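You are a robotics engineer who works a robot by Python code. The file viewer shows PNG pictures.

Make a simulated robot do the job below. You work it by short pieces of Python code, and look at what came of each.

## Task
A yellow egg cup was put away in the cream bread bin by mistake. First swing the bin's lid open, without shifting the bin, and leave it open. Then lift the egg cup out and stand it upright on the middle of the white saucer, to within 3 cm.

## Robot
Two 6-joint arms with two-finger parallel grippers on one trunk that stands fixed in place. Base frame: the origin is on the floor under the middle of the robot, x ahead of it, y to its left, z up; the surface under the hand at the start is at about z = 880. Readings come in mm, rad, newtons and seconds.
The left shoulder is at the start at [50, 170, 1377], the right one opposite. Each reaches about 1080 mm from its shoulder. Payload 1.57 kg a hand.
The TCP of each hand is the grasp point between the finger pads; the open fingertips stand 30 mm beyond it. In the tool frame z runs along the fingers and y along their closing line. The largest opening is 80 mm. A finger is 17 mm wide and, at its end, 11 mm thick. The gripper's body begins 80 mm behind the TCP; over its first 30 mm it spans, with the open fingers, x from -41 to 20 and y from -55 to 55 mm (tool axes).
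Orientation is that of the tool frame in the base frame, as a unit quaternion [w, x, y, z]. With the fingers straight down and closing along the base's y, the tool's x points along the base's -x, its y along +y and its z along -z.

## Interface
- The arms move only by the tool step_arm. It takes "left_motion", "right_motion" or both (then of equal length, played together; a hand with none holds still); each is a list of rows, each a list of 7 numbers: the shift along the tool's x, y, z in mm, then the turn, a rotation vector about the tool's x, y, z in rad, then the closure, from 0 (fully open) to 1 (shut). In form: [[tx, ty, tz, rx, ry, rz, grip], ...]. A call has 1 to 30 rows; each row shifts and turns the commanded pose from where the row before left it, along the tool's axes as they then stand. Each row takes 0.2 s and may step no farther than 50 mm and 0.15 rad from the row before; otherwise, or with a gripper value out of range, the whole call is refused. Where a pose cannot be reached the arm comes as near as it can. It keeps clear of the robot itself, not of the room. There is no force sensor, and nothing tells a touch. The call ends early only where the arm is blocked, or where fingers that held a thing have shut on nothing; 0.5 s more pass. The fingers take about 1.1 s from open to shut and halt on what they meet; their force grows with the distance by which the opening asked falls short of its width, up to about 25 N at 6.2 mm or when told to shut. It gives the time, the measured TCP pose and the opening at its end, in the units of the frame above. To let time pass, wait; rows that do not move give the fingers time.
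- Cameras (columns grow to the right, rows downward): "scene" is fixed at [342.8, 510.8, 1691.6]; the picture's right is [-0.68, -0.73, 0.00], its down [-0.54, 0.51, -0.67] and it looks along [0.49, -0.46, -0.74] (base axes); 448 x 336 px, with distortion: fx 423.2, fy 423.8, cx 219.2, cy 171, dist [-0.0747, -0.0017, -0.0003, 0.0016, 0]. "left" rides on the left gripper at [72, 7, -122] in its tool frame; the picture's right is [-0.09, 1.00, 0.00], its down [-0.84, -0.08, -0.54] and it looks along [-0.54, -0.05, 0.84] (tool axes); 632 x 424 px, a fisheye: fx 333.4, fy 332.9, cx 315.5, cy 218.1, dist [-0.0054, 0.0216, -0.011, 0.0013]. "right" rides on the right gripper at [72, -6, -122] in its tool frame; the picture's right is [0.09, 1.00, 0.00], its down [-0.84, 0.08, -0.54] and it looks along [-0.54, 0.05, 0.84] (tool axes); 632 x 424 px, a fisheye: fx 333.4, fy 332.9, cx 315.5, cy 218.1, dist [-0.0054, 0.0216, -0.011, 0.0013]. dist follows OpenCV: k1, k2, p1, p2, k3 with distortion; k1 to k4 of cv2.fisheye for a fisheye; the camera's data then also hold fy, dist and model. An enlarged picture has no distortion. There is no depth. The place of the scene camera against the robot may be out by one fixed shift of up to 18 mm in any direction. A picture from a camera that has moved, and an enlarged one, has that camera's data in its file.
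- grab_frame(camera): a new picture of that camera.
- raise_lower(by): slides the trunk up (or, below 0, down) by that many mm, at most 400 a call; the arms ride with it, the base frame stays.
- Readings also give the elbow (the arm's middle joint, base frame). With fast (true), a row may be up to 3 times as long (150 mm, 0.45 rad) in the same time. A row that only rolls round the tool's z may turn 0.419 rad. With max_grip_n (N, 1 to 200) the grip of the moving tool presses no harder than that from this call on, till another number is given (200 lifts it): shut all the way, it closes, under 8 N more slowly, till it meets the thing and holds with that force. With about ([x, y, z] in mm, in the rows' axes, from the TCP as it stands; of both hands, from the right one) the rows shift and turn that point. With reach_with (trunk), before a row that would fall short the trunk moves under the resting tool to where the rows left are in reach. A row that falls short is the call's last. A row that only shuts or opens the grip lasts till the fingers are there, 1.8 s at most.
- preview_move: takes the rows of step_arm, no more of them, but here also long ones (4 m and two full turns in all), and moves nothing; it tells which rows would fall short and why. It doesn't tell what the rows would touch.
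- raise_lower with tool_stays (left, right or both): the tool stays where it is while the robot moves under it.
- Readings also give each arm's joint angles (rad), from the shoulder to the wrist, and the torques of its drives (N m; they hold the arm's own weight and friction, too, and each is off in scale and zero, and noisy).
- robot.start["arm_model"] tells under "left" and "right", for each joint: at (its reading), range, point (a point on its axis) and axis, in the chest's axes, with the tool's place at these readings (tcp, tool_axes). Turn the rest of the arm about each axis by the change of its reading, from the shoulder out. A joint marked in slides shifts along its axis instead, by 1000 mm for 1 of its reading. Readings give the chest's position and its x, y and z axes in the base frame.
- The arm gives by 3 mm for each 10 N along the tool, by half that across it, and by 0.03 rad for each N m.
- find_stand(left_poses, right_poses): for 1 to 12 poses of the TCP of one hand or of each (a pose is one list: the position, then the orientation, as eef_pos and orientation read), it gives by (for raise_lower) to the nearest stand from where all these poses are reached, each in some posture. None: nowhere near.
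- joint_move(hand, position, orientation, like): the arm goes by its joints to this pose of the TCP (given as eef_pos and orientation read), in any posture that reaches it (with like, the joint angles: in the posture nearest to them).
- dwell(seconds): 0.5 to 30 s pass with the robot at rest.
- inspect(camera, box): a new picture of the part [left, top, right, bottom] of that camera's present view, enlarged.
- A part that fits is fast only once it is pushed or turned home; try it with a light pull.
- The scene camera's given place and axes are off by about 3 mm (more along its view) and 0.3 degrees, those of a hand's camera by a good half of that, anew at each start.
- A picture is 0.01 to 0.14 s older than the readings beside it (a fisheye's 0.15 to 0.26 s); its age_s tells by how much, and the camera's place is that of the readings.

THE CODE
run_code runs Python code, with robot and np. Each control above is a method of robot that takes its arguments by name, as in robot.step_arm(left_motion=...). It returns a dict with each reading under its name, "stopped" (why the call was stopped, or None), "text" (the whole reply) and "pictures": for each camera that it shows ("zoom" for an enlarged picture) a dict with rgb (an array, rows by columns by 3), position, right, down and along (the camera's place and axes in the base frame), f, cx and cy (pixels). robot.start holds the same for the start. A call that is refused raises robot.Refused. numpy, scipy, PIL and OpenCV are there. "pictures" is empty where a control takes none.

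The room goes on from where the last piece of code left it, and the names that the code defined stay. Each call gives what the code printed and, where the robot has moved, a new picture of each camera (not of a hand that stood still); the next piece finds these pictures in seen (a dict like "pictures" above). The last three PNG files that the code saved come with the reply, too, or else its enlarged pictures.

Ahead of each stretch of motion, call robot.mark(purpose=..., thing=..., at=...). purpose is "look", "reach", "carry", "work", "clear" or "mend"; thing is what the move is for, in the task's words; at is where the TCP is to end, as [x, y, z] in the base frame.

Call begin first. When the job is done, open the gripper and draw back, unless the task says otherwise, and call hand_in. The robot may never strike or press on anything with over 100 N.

Request:
begin()

```text
The code runs in /workdir/runs/start0.
t: 0.0
left_eef_pos: [576.9, 514.5, 1155.2]
left_orientation: [0.0, 0.0, 1.0, 0.0]
left_width: 79.7
left_joint angles: [0.579, 0.0, 0.113, 0.113, 0.0, -1.571, -0.579]
left_joint torques: [0.06, 0.01, -0.43, 0.43, -0.01, -0.02, 0.0]
left_elbow: [492.5, 459.5, 1377.5]
right_eef_pos: [806.2, -78.6, 1156.6]
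right_orientation: [0.0, 0.001, 1.0, 0.0]
right_width: 80.2
right_joint angles: [-0.12, 0.0, 0.155, 0.206, 0.0, -1.571, 0.12]
right_joint torques: [-0.02, -0.03, 0.19, -0.04, -0.01, -0.02, 0.0]
right_elbow: [702.1, -91.0, 1377.2]
trunk travel left (down, up): [-882.0, 88.0]
chest position: [0.9, 0.6, 1377.0]
chest axes: [[1.0, 0.0, -0.0007], [0.0, 1.0, -0.0006], [0.0007, 0.0006, 1.0]]
at 0 s; pictures: scene, right, left
```

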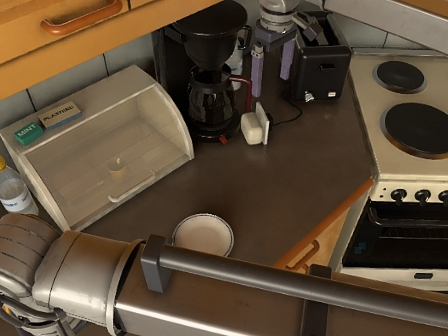

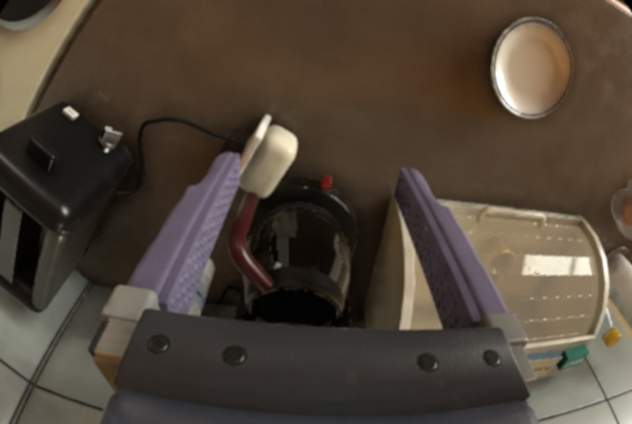

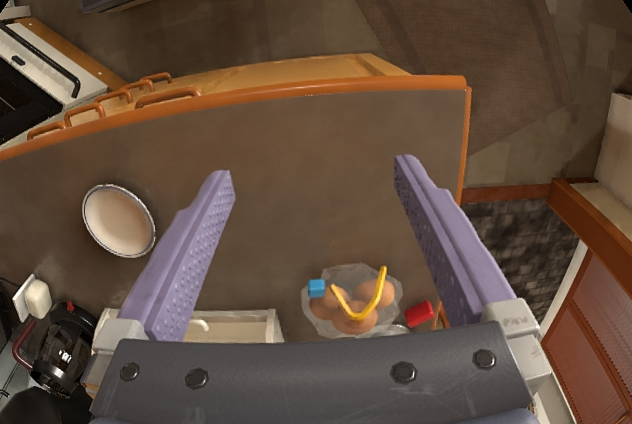

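```python
print(robot.start.keys())
print(robot.start['arm_model'])
for k,v in robot.start['pictures'].items():
    print(k,{a:b for a,b in v.items() if a!='rgb'})
r=robot.inspect(camera='scene',box=[0,50,220,250])
z=r['pictures']['zoom'];print({a:b for a,b in z.items() if a!='rgb'}, z['rgb'].shape)
z1=z
r=robot.inspect(camera='scene',box=[80,140,170,215]); z2=r['pictures']['zoom']
r=robot.inspect(camera='right',box=[400,170,632,380]); z3=r['pictures']['zoom']
```

```text
dict_keys(['stopped', 'text', 't', 'left_eef_pos', 'left_orientation', 'left_width', 'left_joint angles', 'left_joint torques', 'left_elbow', 'right_eef_pos', 'right_orientation', 'right_width', 'right_joint angles', 'right_joint torques', 'right_elbow', 'trunk travel left (down, up)', 'chest position', 'chest axes', 'pictures', 'arm_model'])
{'left': {'at': [0.57875, 0.0, 0.11414, 0.11414, 0.0, -1.5701, -0.57875], 'range': [[-1.8675, 1.8675], [0.0, 0.0], [0.0, 0.24435], [0.0, 0.24435], [-2.86234, 2.86234], [-2.00713, 2.00713], [-3.00197, 3.00197]], 'point': [[49.2, 169.2, -109.2], [49.1, 169.2, 0.8], [379.1, 384.8, 1.2], [491.4, 458.2, 1.3], [491.4, 458.2, 1.3], [575.1, 512.9, 1.4], [575.2, 512.9, -63.6]], 'axis': [[-0.0007, -0.0006, 1.0], [0.0, 0.0, 0.0], [0.8372, 0.547, 0.0009], [0.8372, 0.547, 0.0009], [-0.8372, -0.547, -0.0009], [0.547, -0.8371, -0.0001], [-0.0013, -0.001, 1.0]], 'slides': [False, False, True, True, False, False, False], 'tcp': [575.4, 513.1, -218.6], 'tool_axes': [[-1.0, 0.0001, -0.0013], [0.0001, 1.0, 0.001], [0.0013, 0.001, -1.0]]}, 'right': {'at': [-0.1199, 0.0, 0.15464, 0.20612, 0.0, -1.5708, 0.1199], 'range': [[-1.8675, 1.8675], [0.0, 0.0], [0.0, 0.24435], [0.0, 0.24435], [-2.86234, 2.86234], [-2.00713, 2.00713], [-3.00197, 3.00197]], 'point': [[49.2, -170.8, -109.4], [49.1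, -170.8, 0.6], [480.5, -118.9, 0.9], [705.0, -91.8, 1.1], [705.0, -91.8, 1.1], [804.3, -79.9, 1.2], [804.3, -79.9, -63.8]], 'axis': [[0.0007, 0.0006, -1.0], [0.0, 0.0, 0.0], [0.9928, 0.1196, 0.0007], [0.9928, 0.1196, 0.0007], [0.9928, 0.1196, 0.0007], [0.1196, -0.9928, -0.0005], [0.0007, 0.0005, -1.0]], 'slides': [False, False, True, True, False, False, False], 'tcp': [804.4, -79.8, -218.8], 'tool_axes': [[-1.0, 0.0, -0.0007], [0.0, 1.0, 0.0005], [0.0007, 0.0005, -1.0]]}}
scene {'position': array([ 342.8,  510.8, 1691.6]), 'right': array([-0.6823, -0.7311,  0.    ]), 'down': array([-0.5437,  0.5073, -0.6686]), 'along': array([ 0.4888, -0.4562, -0.7436]), 'f': 423.2, 'cx': 219.2, 'cy': 171.0, 'fy': 423.8, 'dist': array([-0.0747, -0.0017, -0.0003,  0.0016,  0.    ]), 'model': 'radial', 'age_s': 0.099}
right {'position': array([ 734.8,  -85.4, 1277.9]), 'right': array([-0.0925,  0.9957, -0.0019]), 'down': array([0.837 , 0.0788, 0.5416]), 'along': array([ 0.5393,  0.0485, -0.8407]), 'f': 333.4, 'cx': 315.5, 'cy': 218.1, 'fy': 332.9, 'dist': array([-0.0054,  0.0216, -0.011 ,  0.0013]), 'model': 'fisheye', 'age_s': 0.193}
left {'position': array([ 506.4,  522.8, 1278.6]), 'right': array([9.080e-02, 9.958e-01, 1.000e-04]), 'down': array([ 0.8367, -0.0763,  0.5423]), 'along': array([ 0.54  , -0.0492, -0.8402]), 'f': 333.4, 'cx': 315.5, 'cy': 218.1, 'fy': 332.9, 'dist': array([-0.0054,  0.0216, -0.011 ,  0.0013]), 'model': 'fisheye', 'age_s': 0.231}
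{'position': array([ 342.8,  510.8, 1691.6]), 'right': array([-0.6823, -0.7311,  0.    ]), 'down': array([-0.5437,  0.5073, -0.6686]), 'along': array([ 0.4888, -0.4562, -0.7436]), 'f': 685.4, 'cx': 389.5, 'cy': 201.5, 'age_s': 0.099} (333, 448, 3)
at 0 s; pictures: 002_zoom.png, 003_zoom.png, 004_zoom.png
```

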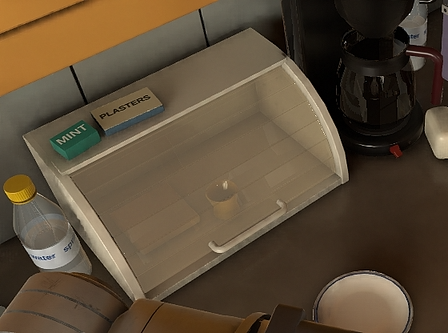

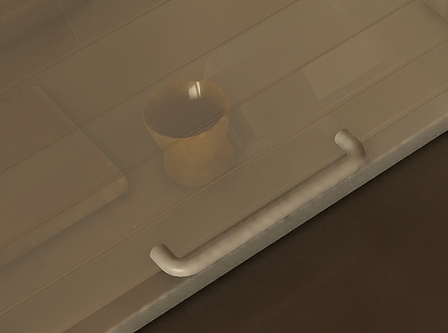

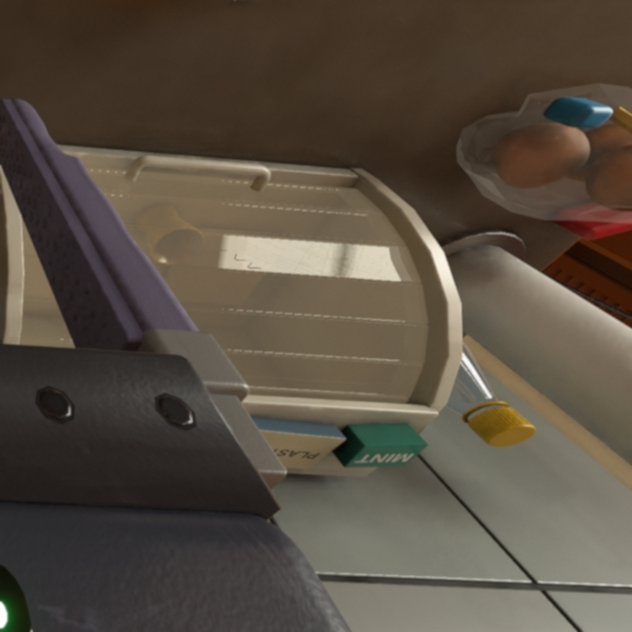

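```python
import cv2
from PIL import Image
from scipy.spatial.transform import Rotation as R
def ray(p,u,v):
    fx=p['f'];fy=p.get('fy',fx)
    K=np.array([[fx,0,p['cx']],[0,fy,p['cy']],[0,0,1.]])
    pt=np.array([[[u,v]]],float)
    if p.get('model')=='fisheye': n=cv2.fisheye.undistortPoints(pt,K,np.array(p['dist'],float))[0,0]
    elif 'dist' in p: n=cv2.undistortPoints(pt,K,np.array(p['dist'],float))[0,0]
    else: n=np.array([(u-p['cx'])/fx,(v-p['cy'])/fy])
    d=n[0]*np.array(p['right'])+n[1]*np.array(p['down'])+np.array(p['along'])
    return np.array(p['position'],float),d/np.linalg.norm(d)
def onz(p,u,v,z):
    o,d=ray(p,u,v);return o+d*(z-o[2])/d[2]
def tri(*obs):
    A=np.zeros((3,3));b=np.zeros(3);rs=[ray(*o) for o in obs]
    for o,d in rs:
        M=np.eye(3)-np.outer(d,d);A+=M;b+=M@o
    x=np.linalg.solve(A,b)
    return x,[round(float(np.linalg.norm(np.cross(x-o,d))),1) for o,d in rs]
def proj(p,X):
    X=np.atleast_2d(np.array(X,float))-p['position']
    c=np.stack([X@p['right'],X@p['down'],X@p['along']],1)
    fx=p['f'];fy=p.get('fy',fx)
    K=np.array([[fx,0,p['cx']],[0,fy,p['cy']],[0,0,1.]])
    if p.get('model')=='fisheye': return cv2.fisheye.projectPoints(c[None],np.zeros(3),np.zeros(3),K,np.array(p['dist'],float))[0][0]
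    return cv2.projectPoints(c,np.zeros(3),np.zeros(3),K,np.array(p.get('dist',np.zeros(5)),float))[0][:,0]
def save(p,name,s=2):
    im=p['rgb'] if isinstance(p,dict) else p
    Image.fromarray(np.asarray(im,np.uint8)).resize((int(im.shape[1]*s),int(im.shape[0]*s)),Image.LANCZOS).save(name)
np.set_printoptions(precision=1,suppress=True)
S0=robot.start['pictures']
z4=robot.inspect(camera='left',box=[150,280,310,370])['pictures']['zoom']
save(z1,'a.png',2.5);save(z4,'b.png',1.5);save(S0['scene'],'c.png',2.5)
print(tri((z2,343,135),(z3,135,181)))
print(tri((z2,159,250),(z3,259,188)))
print(tri((z2,187,110),(z3,180,248)))
print(tri((S0['scene'],203,237),(S0['right'],531,67),(S0['left'],119,220)))
```

```text
(array([950.2, 163.7, 930.8]), [4.8, 4.8])
(array([951.5, 281.2, 927.1]), [6.6, 6.6])
(array([1009.3,  222.5,  946.8]), [5.2, 5.2])
(array([734.2, 188.1, 896. ]), [11.2, 6.2, 6.9])
at 0 s; pictures: a.png, b.png, c.png
```

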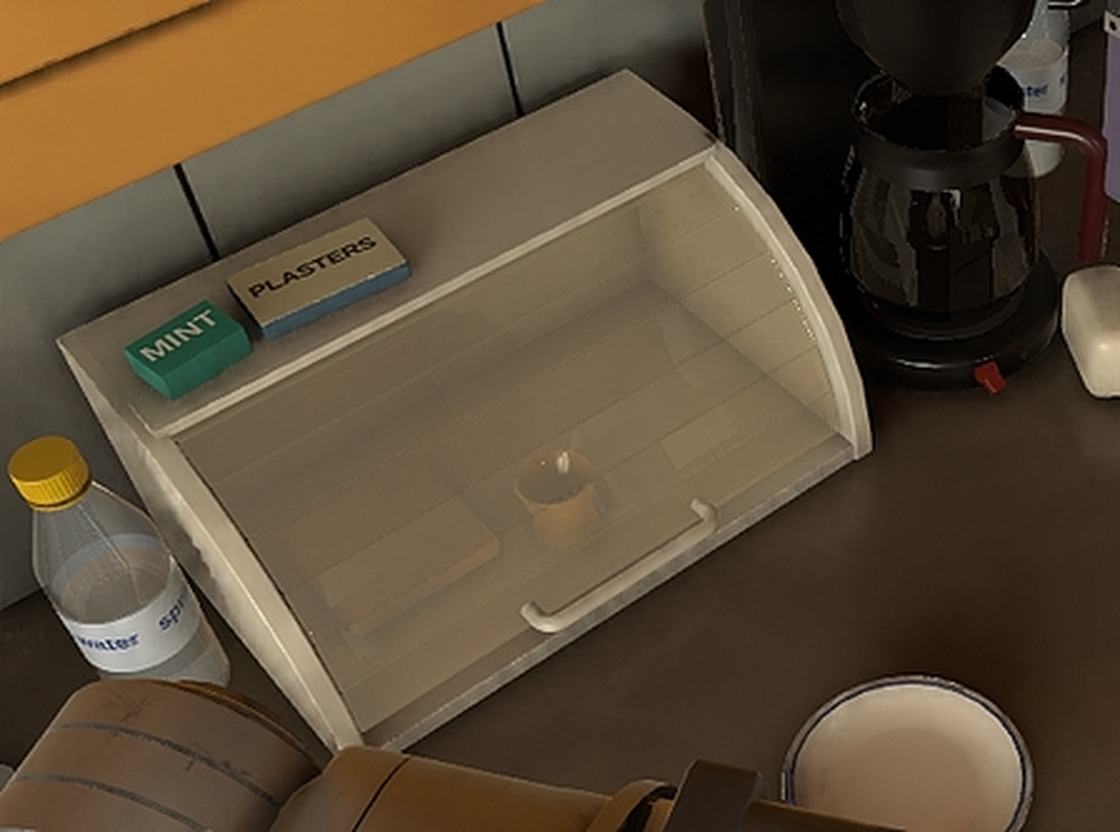

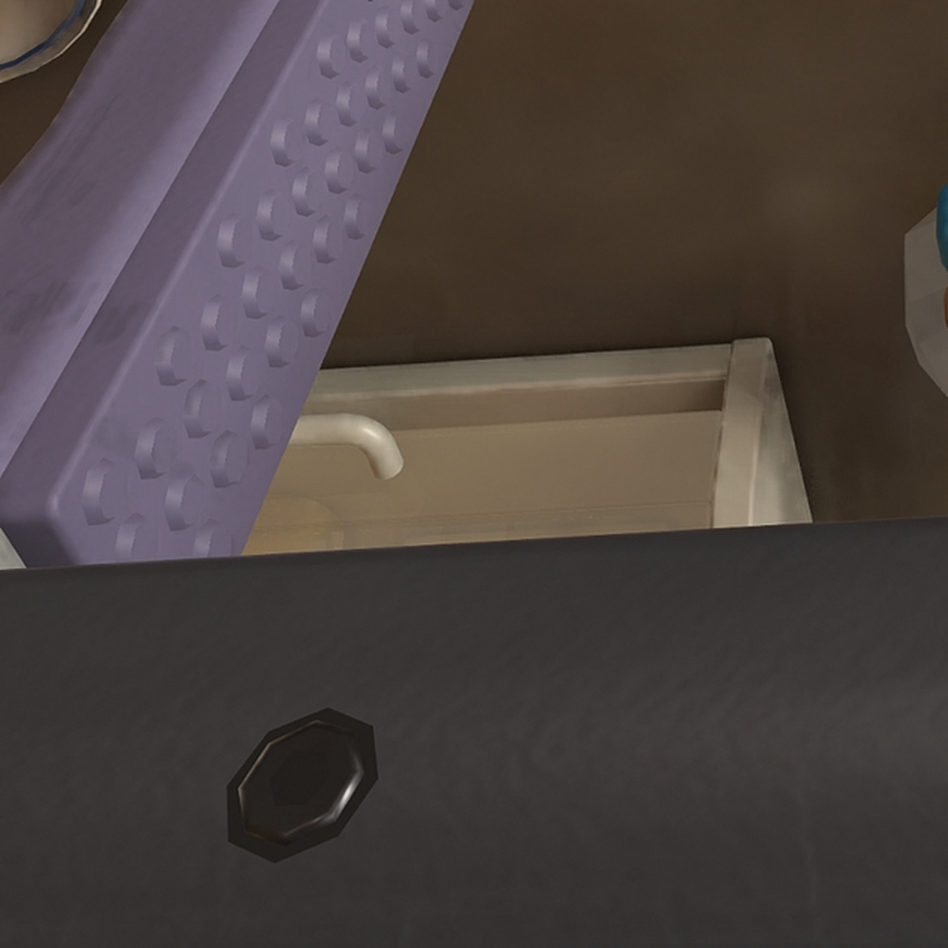

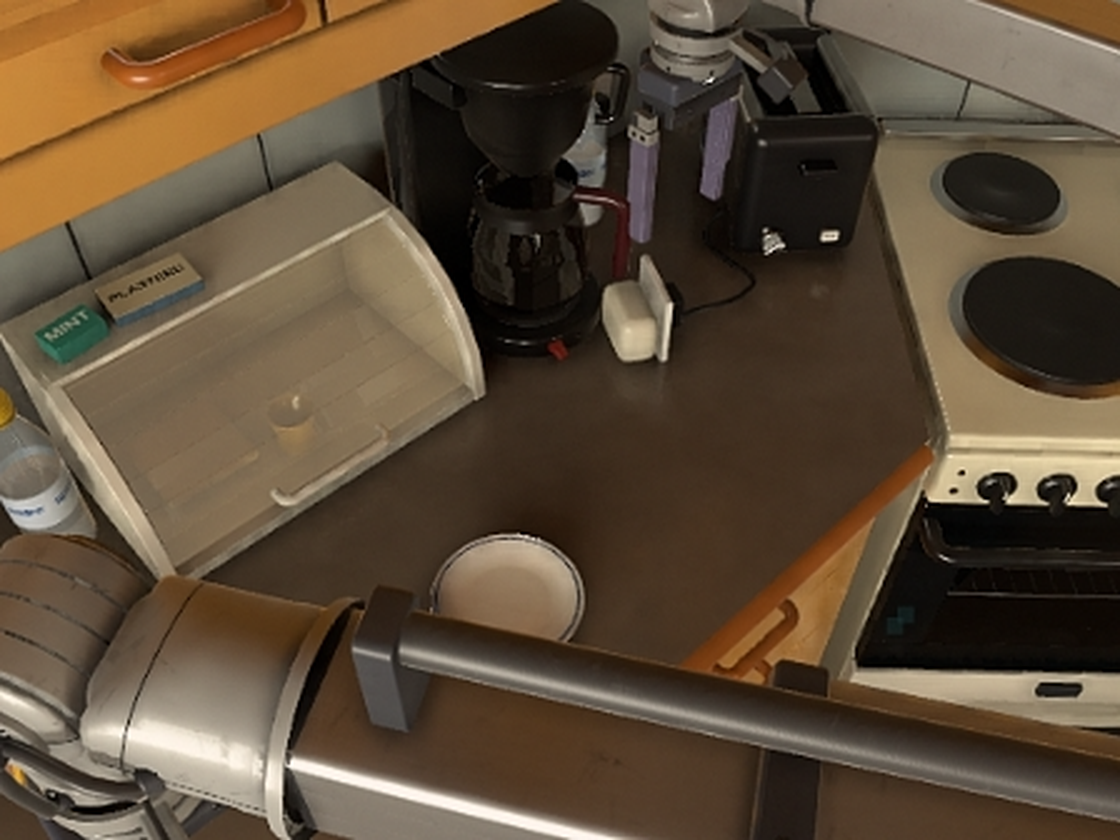

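```python
def zoom(cam,box): return robot.inspect(camera=cam,box=box)['pictures']['zoom']
zs=zoom('scene',[163,205,243,265]); zr=zoom('right',[470,5,592,127]); zl=zoom('left',[70,170,170,270])
save(zs,'a.png',2);save(zr,'b.png',1.5);save(zl,'c.png',1.5)
print(tri((z4,388/1.5,468/1.5),(z3,259,186)))
```

```text
(array([949.8, 285.4, 920.7]), [3.9, 3.9])
at 0 s; pictures: a.png, b.png, c.png
```

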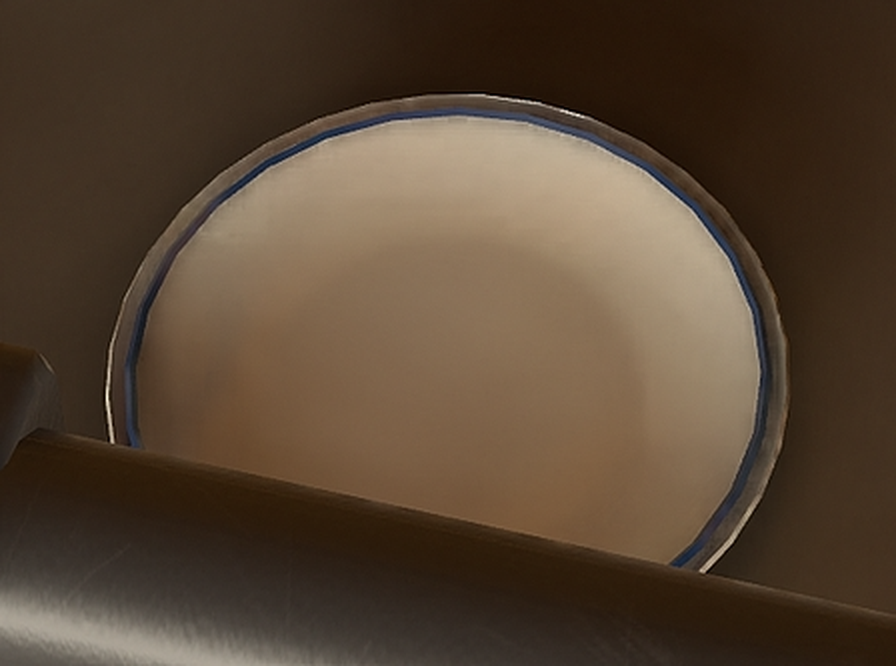

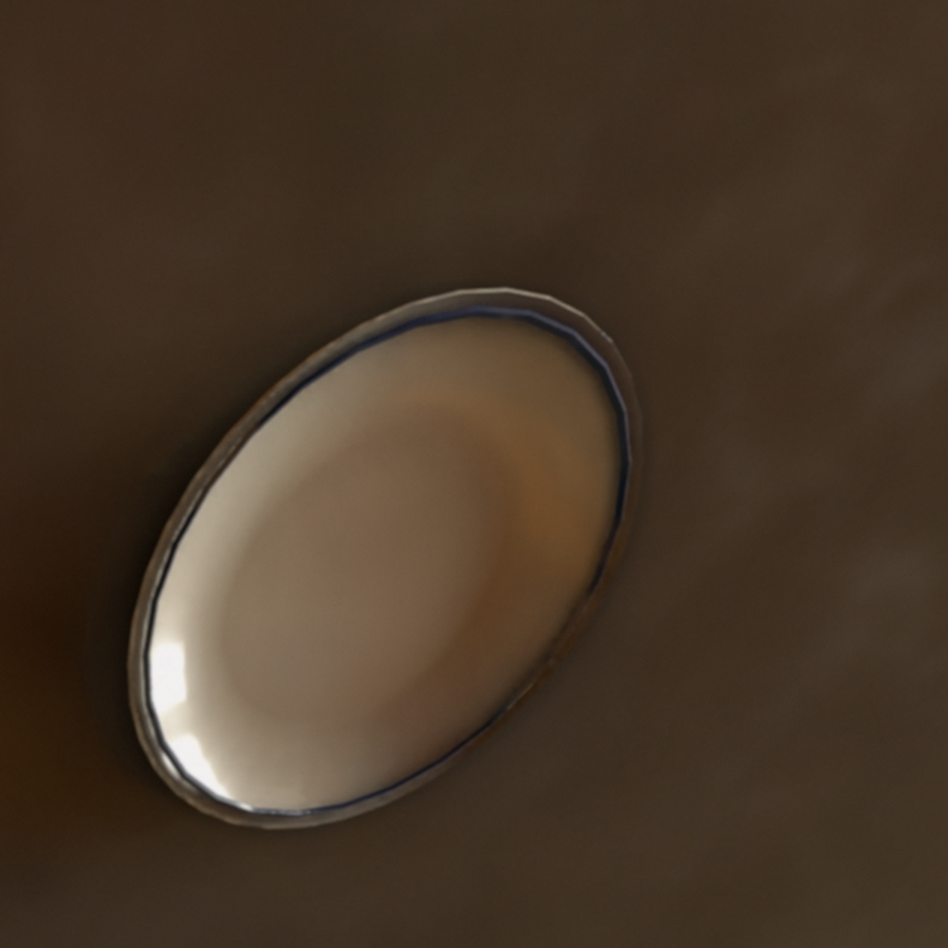

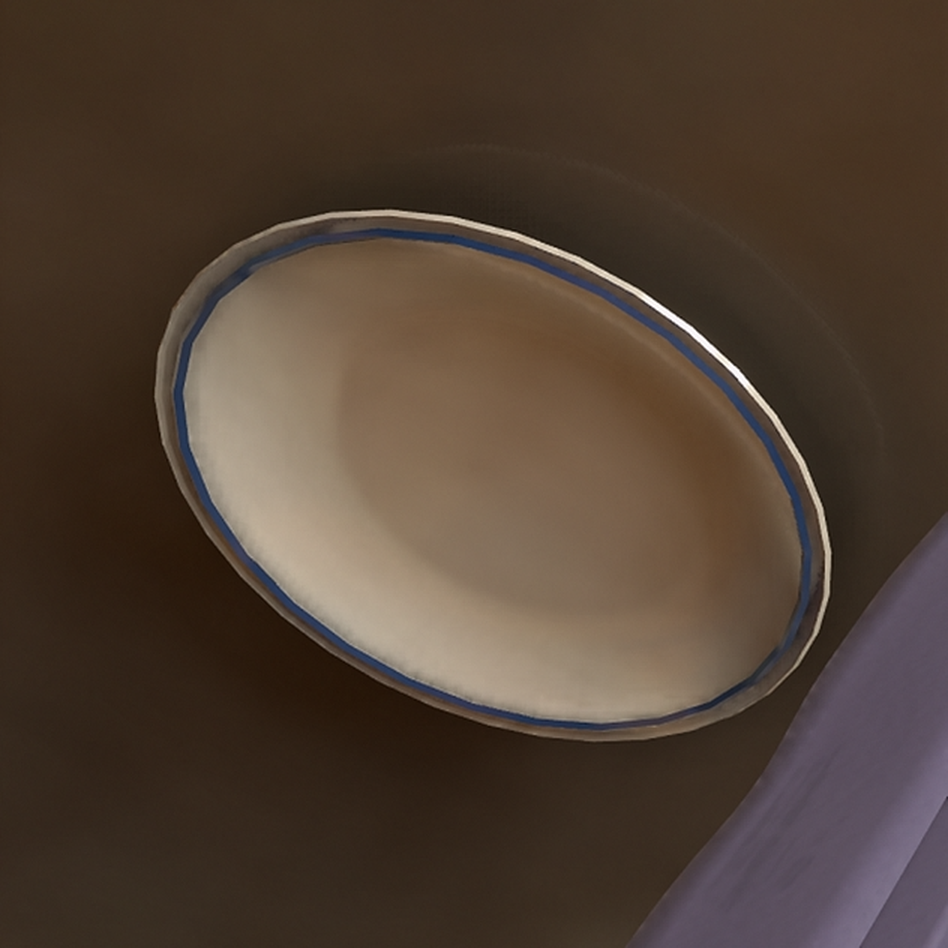

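```python
za=zoom('scene',[110,55,230,175]); zb=zoom('scene',[0,115,110,245]); zc=zoom('scene',[235,30,325,110])
save(za,'a.png',2.5);save(zb,'b.png',2.5);save(zc,'c.png',2.5)
```

```text
at 0 s; pictures: a.png, b.png, c.png
```

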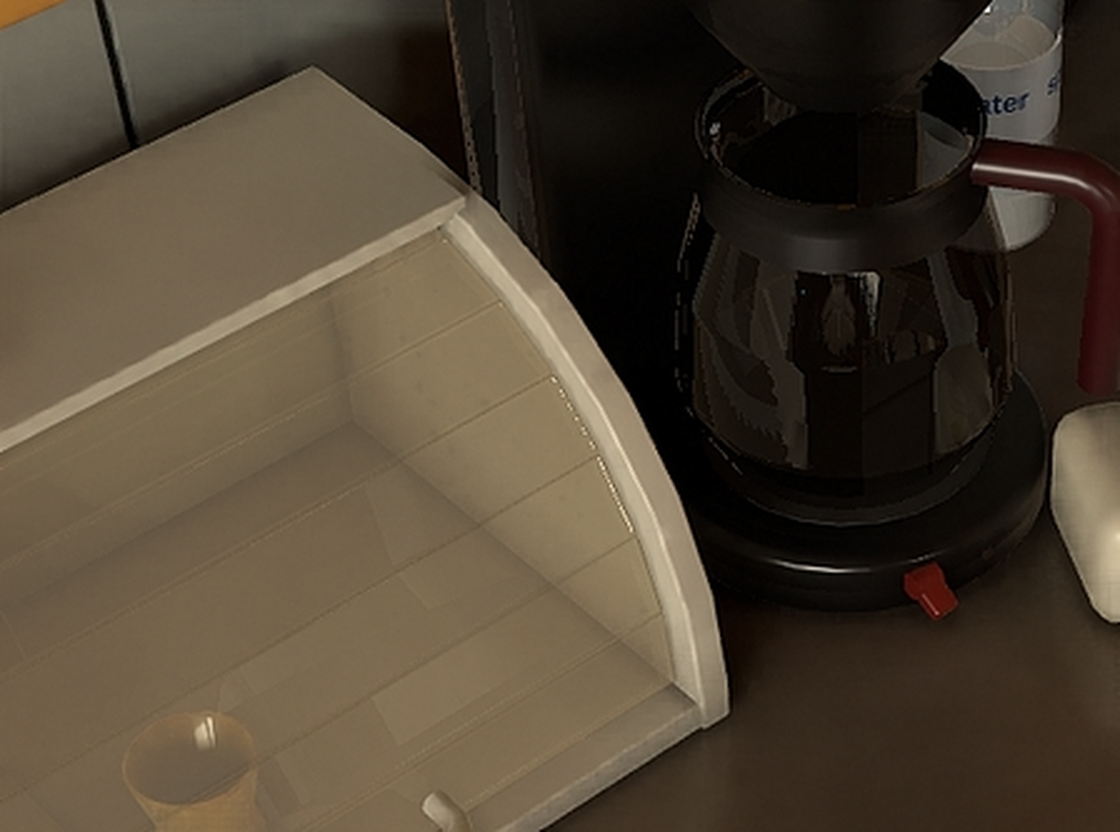

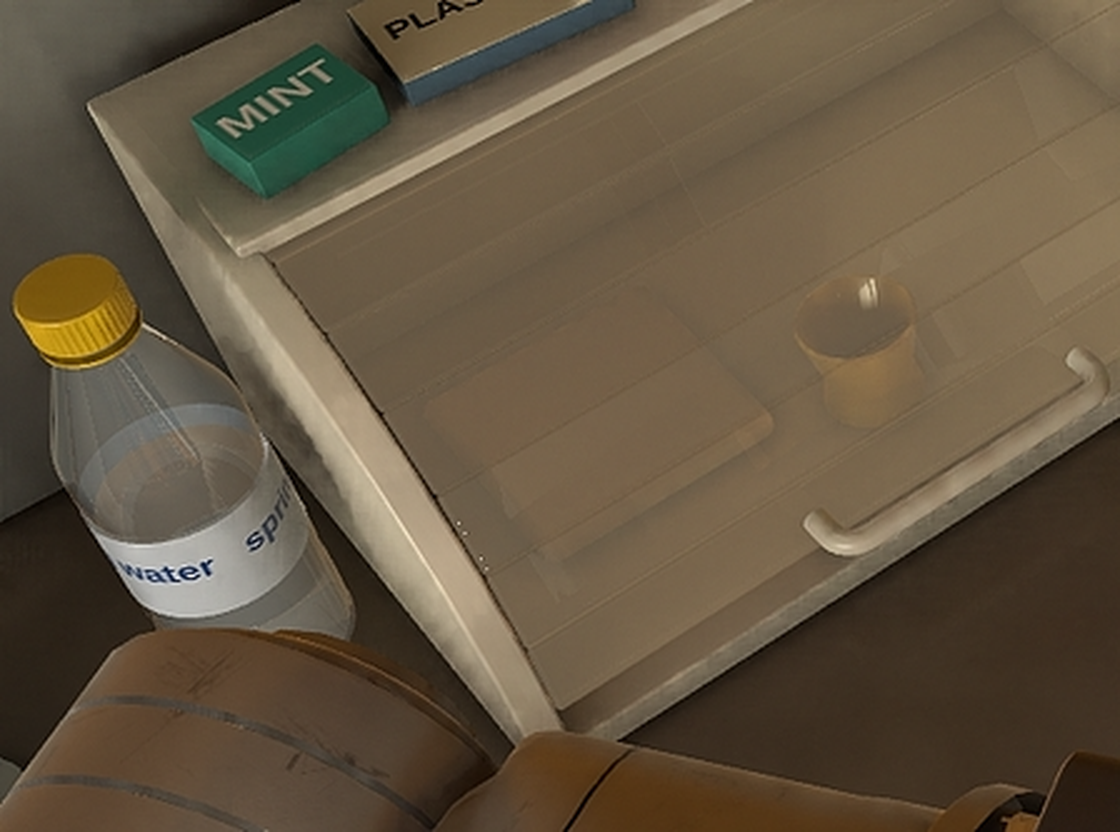

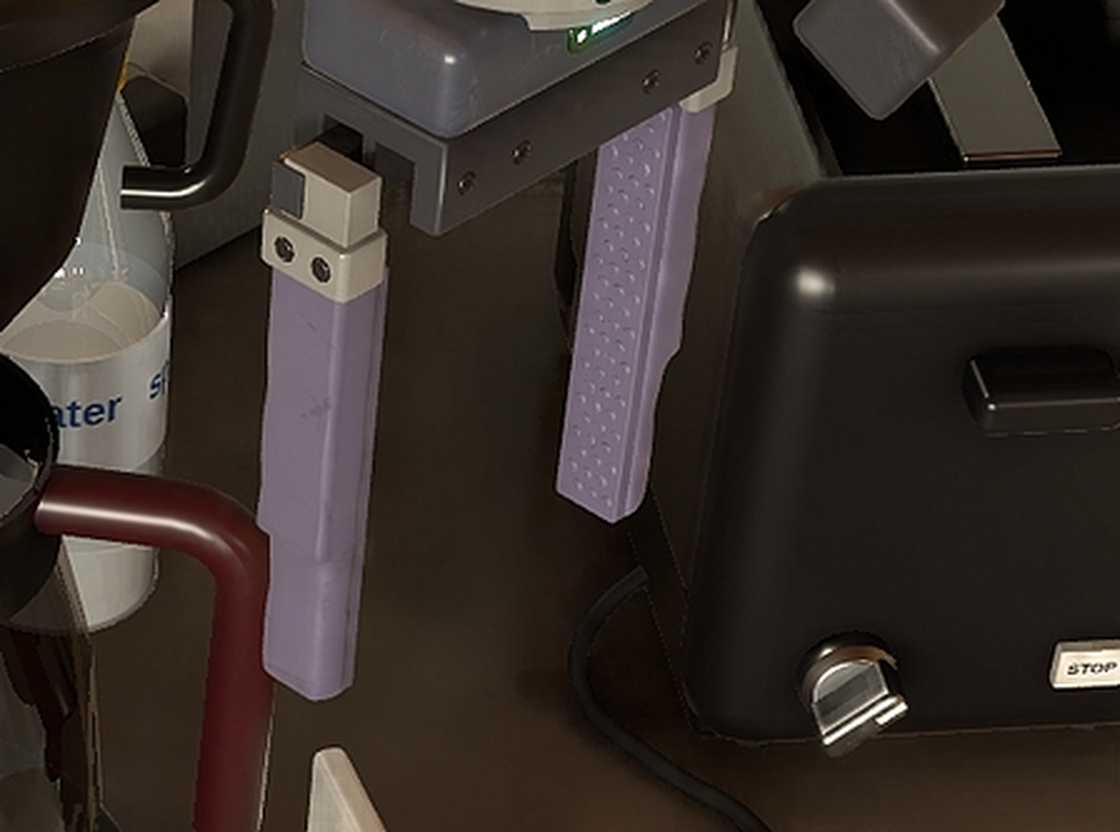

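```python
zd=zoom('right',[340,180,480,340]); ze=zoom('right',[520,195,632,385]); zf=zoom('right',[465,190,560,285])
save(zd,'a.png',1.5);save(ze,'b.png',1.5);save(zf,'c.png',1.5)
```

```text
at 0 s; pictures: a.png, b.png, c.png
```

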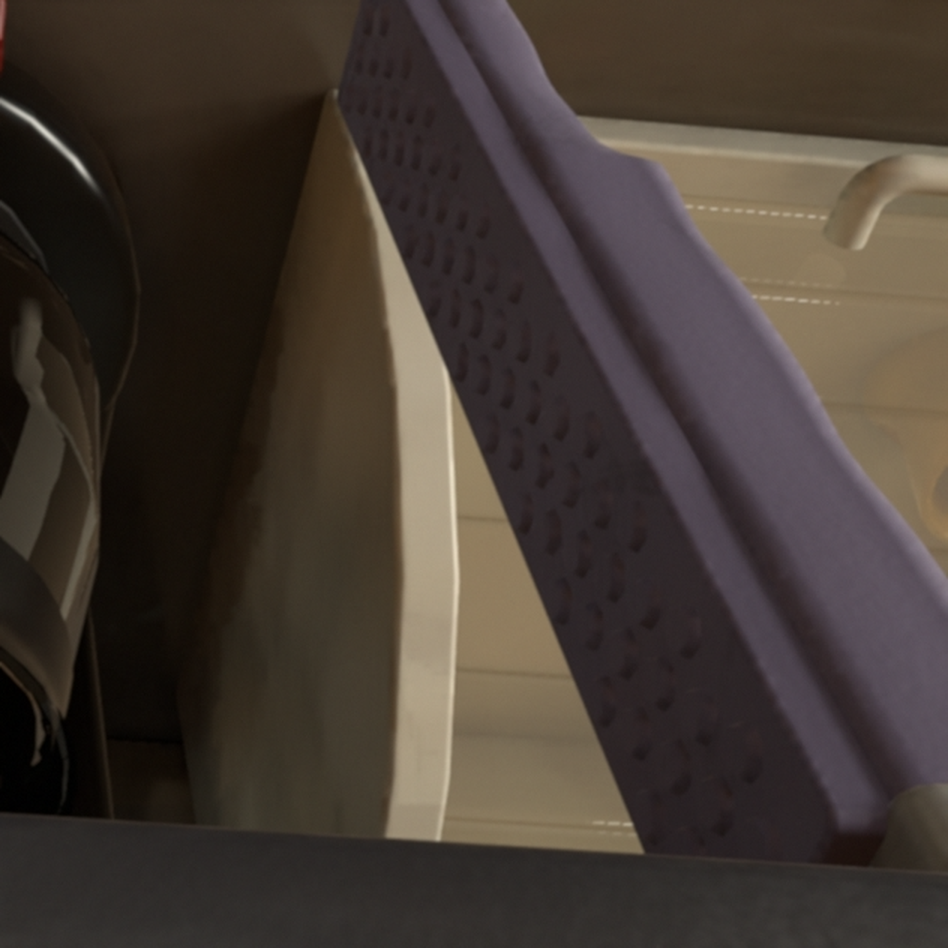

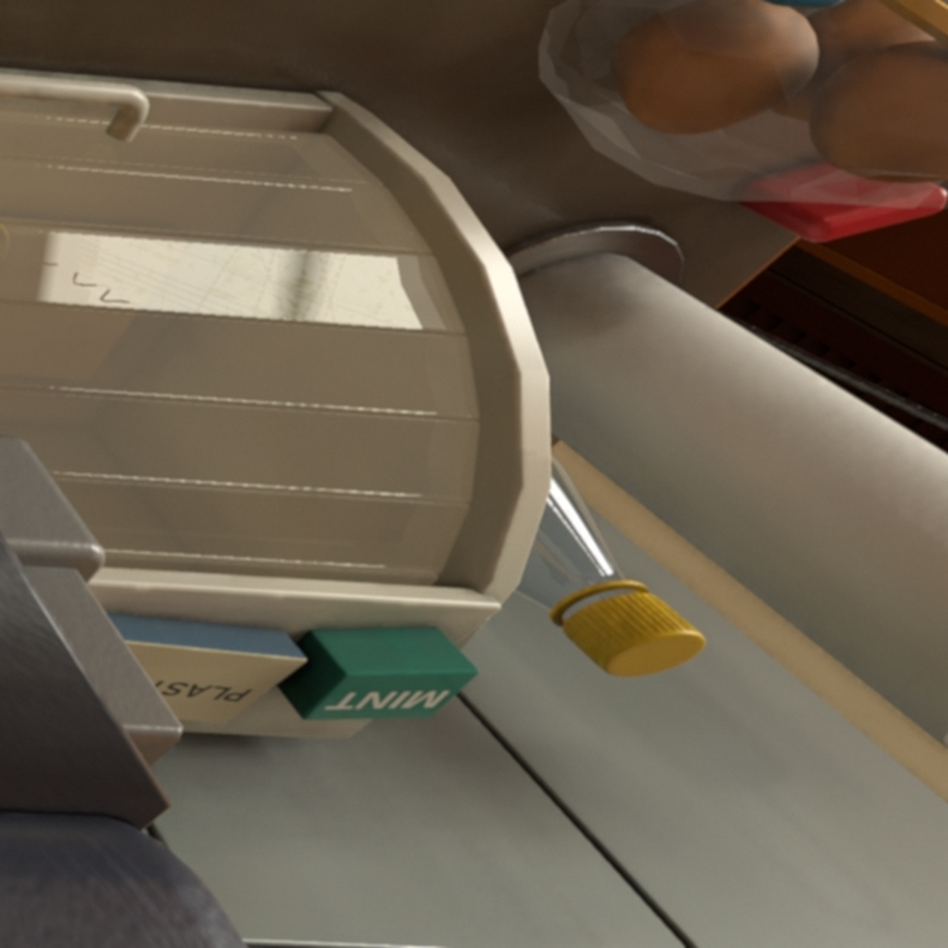

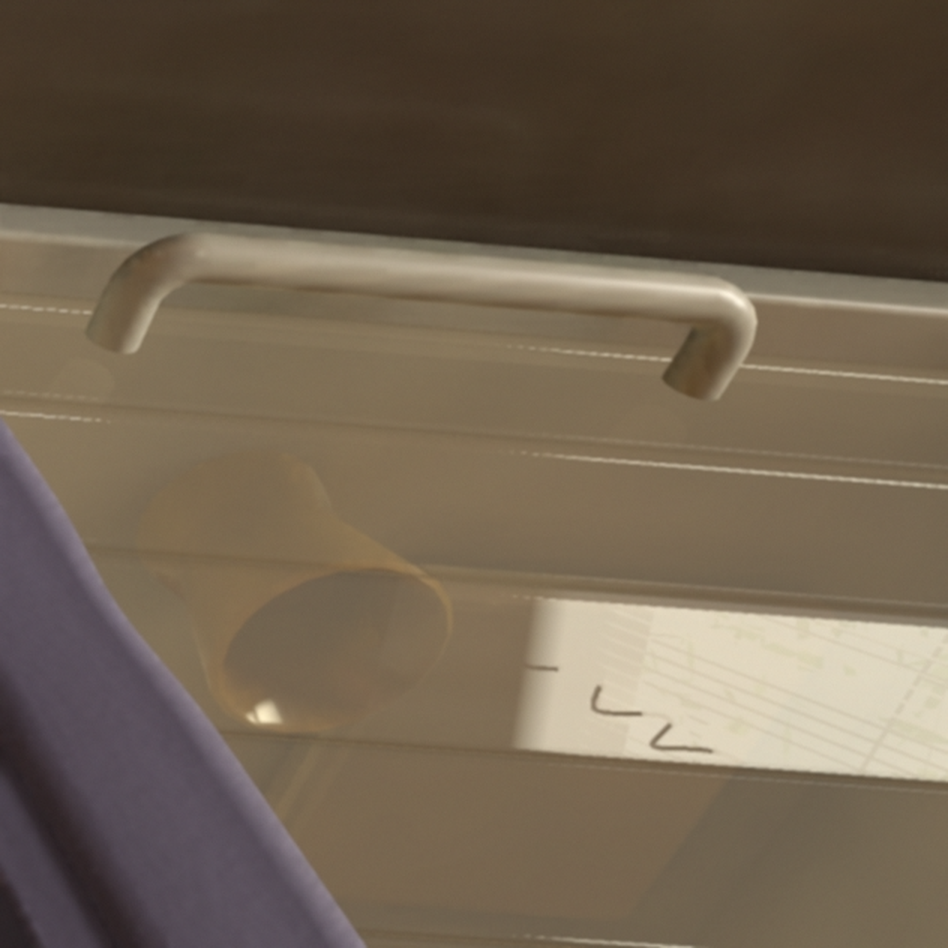

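```python
from scipy.optimize import least_squares
def adj(p,x):
    q=dict(p);Rm=R.from_rotvec(x[3:6]).as_matrix()
    q['position']=np.array(p['position'])+x[:3]
    for k in('right','down','along'):q[k]=Rm@np.array(p[k])
    return q
pts={
'hL':[('s',zb,818/2.5,522/2.5),('l',z4,388/1.5,468/1.5),('r',zf,691/1.5,385/1.5)],
'hR':[('s',zb,1077/2.5,358/2.5),('r',zf,113/1.5,339/1.5)],
'fr':[('s',za,729/2.5,716/2.5),('r',zd,331/1.5,91/1.5)],
'topFL':[('s',zb,234/2.5,243/2.5),('r',ze,499/1.5,605/1.5)],
'm1':[('s',zb,251/2.5,163/2.5),('r',ze,477/1.5,671/1.5)],
'm2':[('s',zb,378/2.5,88/2.5),('r',ze,345/1.5,674/1.5)],
'm3':[('s',zb,268/2.5,197/2.5),('r',ze,436/1.5,628/1.5)],
'p1':[('s',zb,402/2.5,82/2.5),('r',ze,307/1.5,659/1.5)],
'fl':[('l',z4,735/1.5,339/1.5),('r',ze,321/1.5,91/1.5)],
'cup':[('s',z2,187,110),('r',zf,338/1.5,648/1.5)],
}
rim={'s':(zs,np.array([(465,112),(330,133),(215,200),(152,285),(131,380),(590,138),(690,203),(757,320),(762,420),(715,530)])/2),
'r':(zr,np.array([(495,312),(580,343),(623,410),(622,505),(550,655),(400,785),(280,812),(190,785),(148,680),(175,545),(265,420),(400,330)])/1.5),
'l':(zl,np.array([(385,233),(260,265),(179,390),(208,507),(300,615),(420,690),(590,727),(740,688),(805,570),(770,440),(680,340),(540,266)])/1.5)}
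names=list(pts)
def res(x):
    c={'s':x[0:6],'r':x[6:12],'l':x[12:18]};out=[]
    out+=list(x[0:3]/10)+list(x[3:6]/0.005)
    for k in 'rl': out+=list(c[k][:3]/1.8)+list(c[k][3:]/0.004)
    for i,n in enumerate(names):
        X=x[22+3*i:25+3*i]
        for k,p,u,v in pts[n]:
            o,d=ray(adj(p,c[k]),u-.3,v-.3);out+=list(np.cross(X-o,d)/0.7)
    for k,(p,uv) in rim.items():
        q=adj(p,c[k])
        for u,v in uv: out.append((np.linalg.norm(onz(q,u-.3,v-.3,x[20])[:2]-x[18:20])-x[21])/1.0)
    for X,(u,v) in [((814.7,-118.7,1126.6),(558,488)),((797.7,-118.7,1126.6),(613,521))]:
        o,d=ray(adj(zc,c['s']),u/2.5-.3,v/2.5-.3);out+=list(np.cross(np.array(X)-o,d)/1.5)
    out.append((x[22+3*names.index('fr')+2]-x[22+3*names.index('fl')+2])/1)
    return np.array(out)
x0=np.r_[np.zeros(18),734,188,896,65,np.concatenate([tri(*[o[1:] for o in pts[n]])[0] for n in names])]
sol=least_squares(res,x0,x_scale=np.r_[np.tile([1,1,1,.001,.001,.001],3),np.ones(len(x0)-18)]);x=sol.x
print(sol.cost);CAL={'s':x[0:6],'r':x[6:12],'l':x[12:18]}
for k in CAL:print(k,CAL[k][:3],np.degrees(CAL[k][3:])*10)
print('saucer',x[18:22])
for i,n in enumerate(names):print(n,x[22+3*i:25+3*i])
```

```text
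12.35628476774438
s [-10.4   5.5  -7.6] [-1.2  0.1  1. ]
r [-0.8  0.1  0.8] [ 1.7  0.1 -0.7]
l [ 0.  -0.2 -1.6] [ 1.9  2.6 -0.4]
saucer [728.6 195.  898.8  63.1]
hL [950.7 286.3 918. ]
hR [950.7 166.8 917.7]
fr [938.7  41.1 883.5]
topFL [1066.5  405.  1058.5]
m1 [1079.4  387.2 1076.1]
m2 [1085.8  338.7 1075.8]
m3 [1079.5  387.  1059.8]
p1 [1088.2  330.  1070.4]
fl [938.8 401.4 884. ]
cup [1007.2  226.4  939.1]
at 0 s; pictures: none, as the robot has not moved
```

```python
def ony(p,u,v,y):
    o,d=ray(p,u,v);return o+d*(y-o[1])/d[1]
def onx(p,u,v,xx):
    o,d=ray(p,u,v);return o+d*(xx-o[0])/d[0]
A=adj(za,CAL['s']);B=adj(zb,CAL['s']);E=adj(ze,CAL['r']);F=adj(zf,CAL['r']);Z4=adj(z4,CAL['l']);Z2=adj(z2,CAL['s']);D=adj(zd,CAL['r'])
print('outer left bottom',onz(Z4,770/1.5,339/1.5,882))
print('top back left',onz(B,87/2.5,104/2.5,1058.5),'top back right',onz(A,313/2.5,66/2.5,1058.5),'top front right',onz(A,466/2.5,196/2.5,1058.5))
print('right panel inner bottom',onz(A,702/2.5,728/2.5,882))
arcR=np.array([ony(A,u/2.5,v/2.5,53) for u,v in [(444,236),(501,303),(554,377),(597,456),(635,535),(662,612),(674,682)]])
arcL=np.array([ony(B,u/2.5,v/2.5,400) for u,v in [(274,265),(328,334),(384,413),(438,497),(484,573),(527,649),(558,710)]])
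arcE=np.array([ony(E,u/1.5,v/1.5,400) for u,v in [(447,570),(470,499),(478,420),(468,335),(436,255),(388,190),(322,133)]])
print(arcR,arcL,arcE,sep='\n')
def circ(P):
    s=least_squares(lambda c:np.hypot(P[:,0]-c[0],P[:,2]-c[1])-c[2],[1100,890,150]);return s.x,s.fun
for P in(arcR,arcL,arcE):print(circ(P))
# panel outline
print(np.array([ony(A,u/2.5,v/2.5,41) for u,v in [(480,196),(557,283),(625,385),(680,495),(713,600),(729,700)]]))
print(np.array([ony(E,u/1.5,v/1.5,400) for u,v in [(484,590),(520,492),(519,377),(487,265),(424,173),(335,105)]]))
# handle bar
for y in (200,226,250):
    pass
def line_tri(obs,y):
    N=[];b=[]
    for p,(u1,v1),(u2,v2) in obs:
        o,d1=ray(p,u1,v1);_,d2=ray(p,u2,v2);n=np.cross(d1,d2);n/=np.linalg.norm(n);N.append([n[0],n[2]]);b.append(n@o-n[1]*y)
    return np.linalg.lstsq(np.array(N),np.array(b),rcond=None)[0]
print('corner L',tri((Z2,180,267),(F,728/1.5,306/1.5),(Z4,366/1.5,432/1.5)))
print('corner R',tri((Z2,355,157),(F,163/1.5,268/1.5)))
for z in (918,921,924): print(onz(Z2,268,214,z),onz(F,450/1.5,280/1.5,z),onz(Z4,315/1.5,429/1.5,z))
print('cup rim',[onz(Z2,u,v,939) for u,v in [(144,115),(229,103),(187,80),(187,140)]])
print('cup foot',[onz(Z2,u,v,890) for u,v in [(163,163),(195,187),(236,150)]])
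print('floor',ony(A,352/2.5,420/2.5,53),ony(A,674/2.5,682/2.5,53),ony(A,697/2.5,706/2.5,53))
print('bread',[onz(B,u/2.5,v/2.5,902) for u,v in [(772,415),(650,285),(428,405),(545,545)]])
```

```text
outer left bottom [942.2 412.8 882. ]
top back left [1166.9  412.  1058.5] top back right [1168.6   39.6 1058.5] top front right [1064.6   46.7 1058.5]
right panel inner bottom [941.2  52.3 882. ]
[[1072.8   53.  1039.7]
 [1041.1   53.  1027.5]
 [1012.8   53.  1010.5]
 [ 991.1   53.   986.9]
 [ 972.2   53.   961. ]
 [ 959.6   53.   930.8]
 [ 955.7   53.   896.7]]
[[1046.9  400.  1060.5]
 [1013.5  400.  1053.7]
 [ 985.3  400.  1038.6]
 [ 963.7  400.  1015.2]
 [ 948.2  400.   989.6]
 [ 936.7  400.   958.8]
 [ 932.5  400.   927.4]]
[[1067.2  400.  1042.6]
 [1038.1  400.  1030.8]
 [1011.2  400.  1014.3]
 [ 986.9  400.   992.3]
 [ 968.6  400.   965.1]
 [ 958.   400.   935.1]
 [ 953.6  400.   897.9]]
(array([1109.7,  889.1,  154.8]), array([ 0.2, -0.3,  0.5, -1.1,  0.3,  1. , -0.6]))
(array([1063.7,  932.4,  130.3]), array([-1.2,  0.9,  1.7, -0.5, -1.4, -0.6,  1. ]))
(array([1101.3,  897.8,  148. ]), array([ 0.8, -0.8, -0.8,  0.4,  0.8,  0.1, -0.4]))
[[1064.3   41.  1055.9]
 [1022.    41.  1041.1]
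 [ 986.7   41.  1016. ]
 [ 959.2   41.   981.8]
 [ 943.9   41.   940.2]
 [ 938.    41.   891.8]]
[[1062.2  400.  1054.1]
 [1022.4  400.  1038.9]
 [ 987.8  400.  1013.2]
 [ 960.2  400.   980.4]
 [ 943.9  400.   941.5]
 [ 940.2  400.   894.9]]
corner L (array([933.1, 284.1, 918.2]), [0.8, 0.9, 0.5])
corner R (array([933.9, 170.2, 917.7]), [0.1, 0.1])
[932.6 229.  918. ] [931.4 226.7 918. ] [930.5 268.3 918. ]
[930.3 230.2 921. ] [929.7 224.1 921. ] [926.9 270.5 921. ]
[927.9 231.3 924. ] [928.1 221.5 924. ] [923.4 272.6 924. ]
cup rim [array([1019.7,  245.6,  939. ]), array([995.7, 206.6, 939. ]), array([1026.1,  213.7,  939. ]), array([988.3, 238.7, 939. ])]
cup foot [array([1026. ,  240.3,  890. ]), array([998.6, 237.1, 890. ]), array([1006. ,  204.3,  890. ])]
floor [1163.3   53.   896.3] [955.7  53.  896.7] [942.4  53.  893.6]
bread [array([1019.7,  264.9,  902. ]), array([1113.6,  263.2,  902. ]), array([1115.6,  360.8,  902. ]), array([1022.3,  362.1,  902. ])]
at 0 s; pictures: none, as the robot has not moved
```

```python
print('wall',onz(B,0,522/2.5,881),onz(B,62/2.5,492/2.5,881),onz(D,105/1.5,740/1.5,881),onz(D,185/1.5,742/1.5,881),'bin back',onz(D,178/1.5,695/1.5,881))
def enh(p,lo=1,hi=99):
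    im=p['rgb'].astype(float);a,b=np.percentile(im,lo),np.percentile(im,hi)
    return np.clip((im-a)/(b-a)*255,0,255).astype(np.uint8)
g1=zoom('scene',[115,65,190,121]);g2=zoom('scene',[0,125,75,181]);g3=zoom('scene',[125,105,200,165])
save(enh(g1),'a.png',2.5);save(enh(g2),'b.png',2.5);save(enh(g3),'c.png',2.5)
print(proj(adj(g3,CAL['s']),[1105,53,894])*2.5)
```

```text
wall [1194.1  506.7  881. ] [1192.5  483.   881. ] [1192.2   20.5  881. ] [1190.8   47.6  881. ] bin back [1168.3   41.3  881. ]
[[413.2 290.3]]
at 0 s; pictures: a.png, b.png, c.png
```

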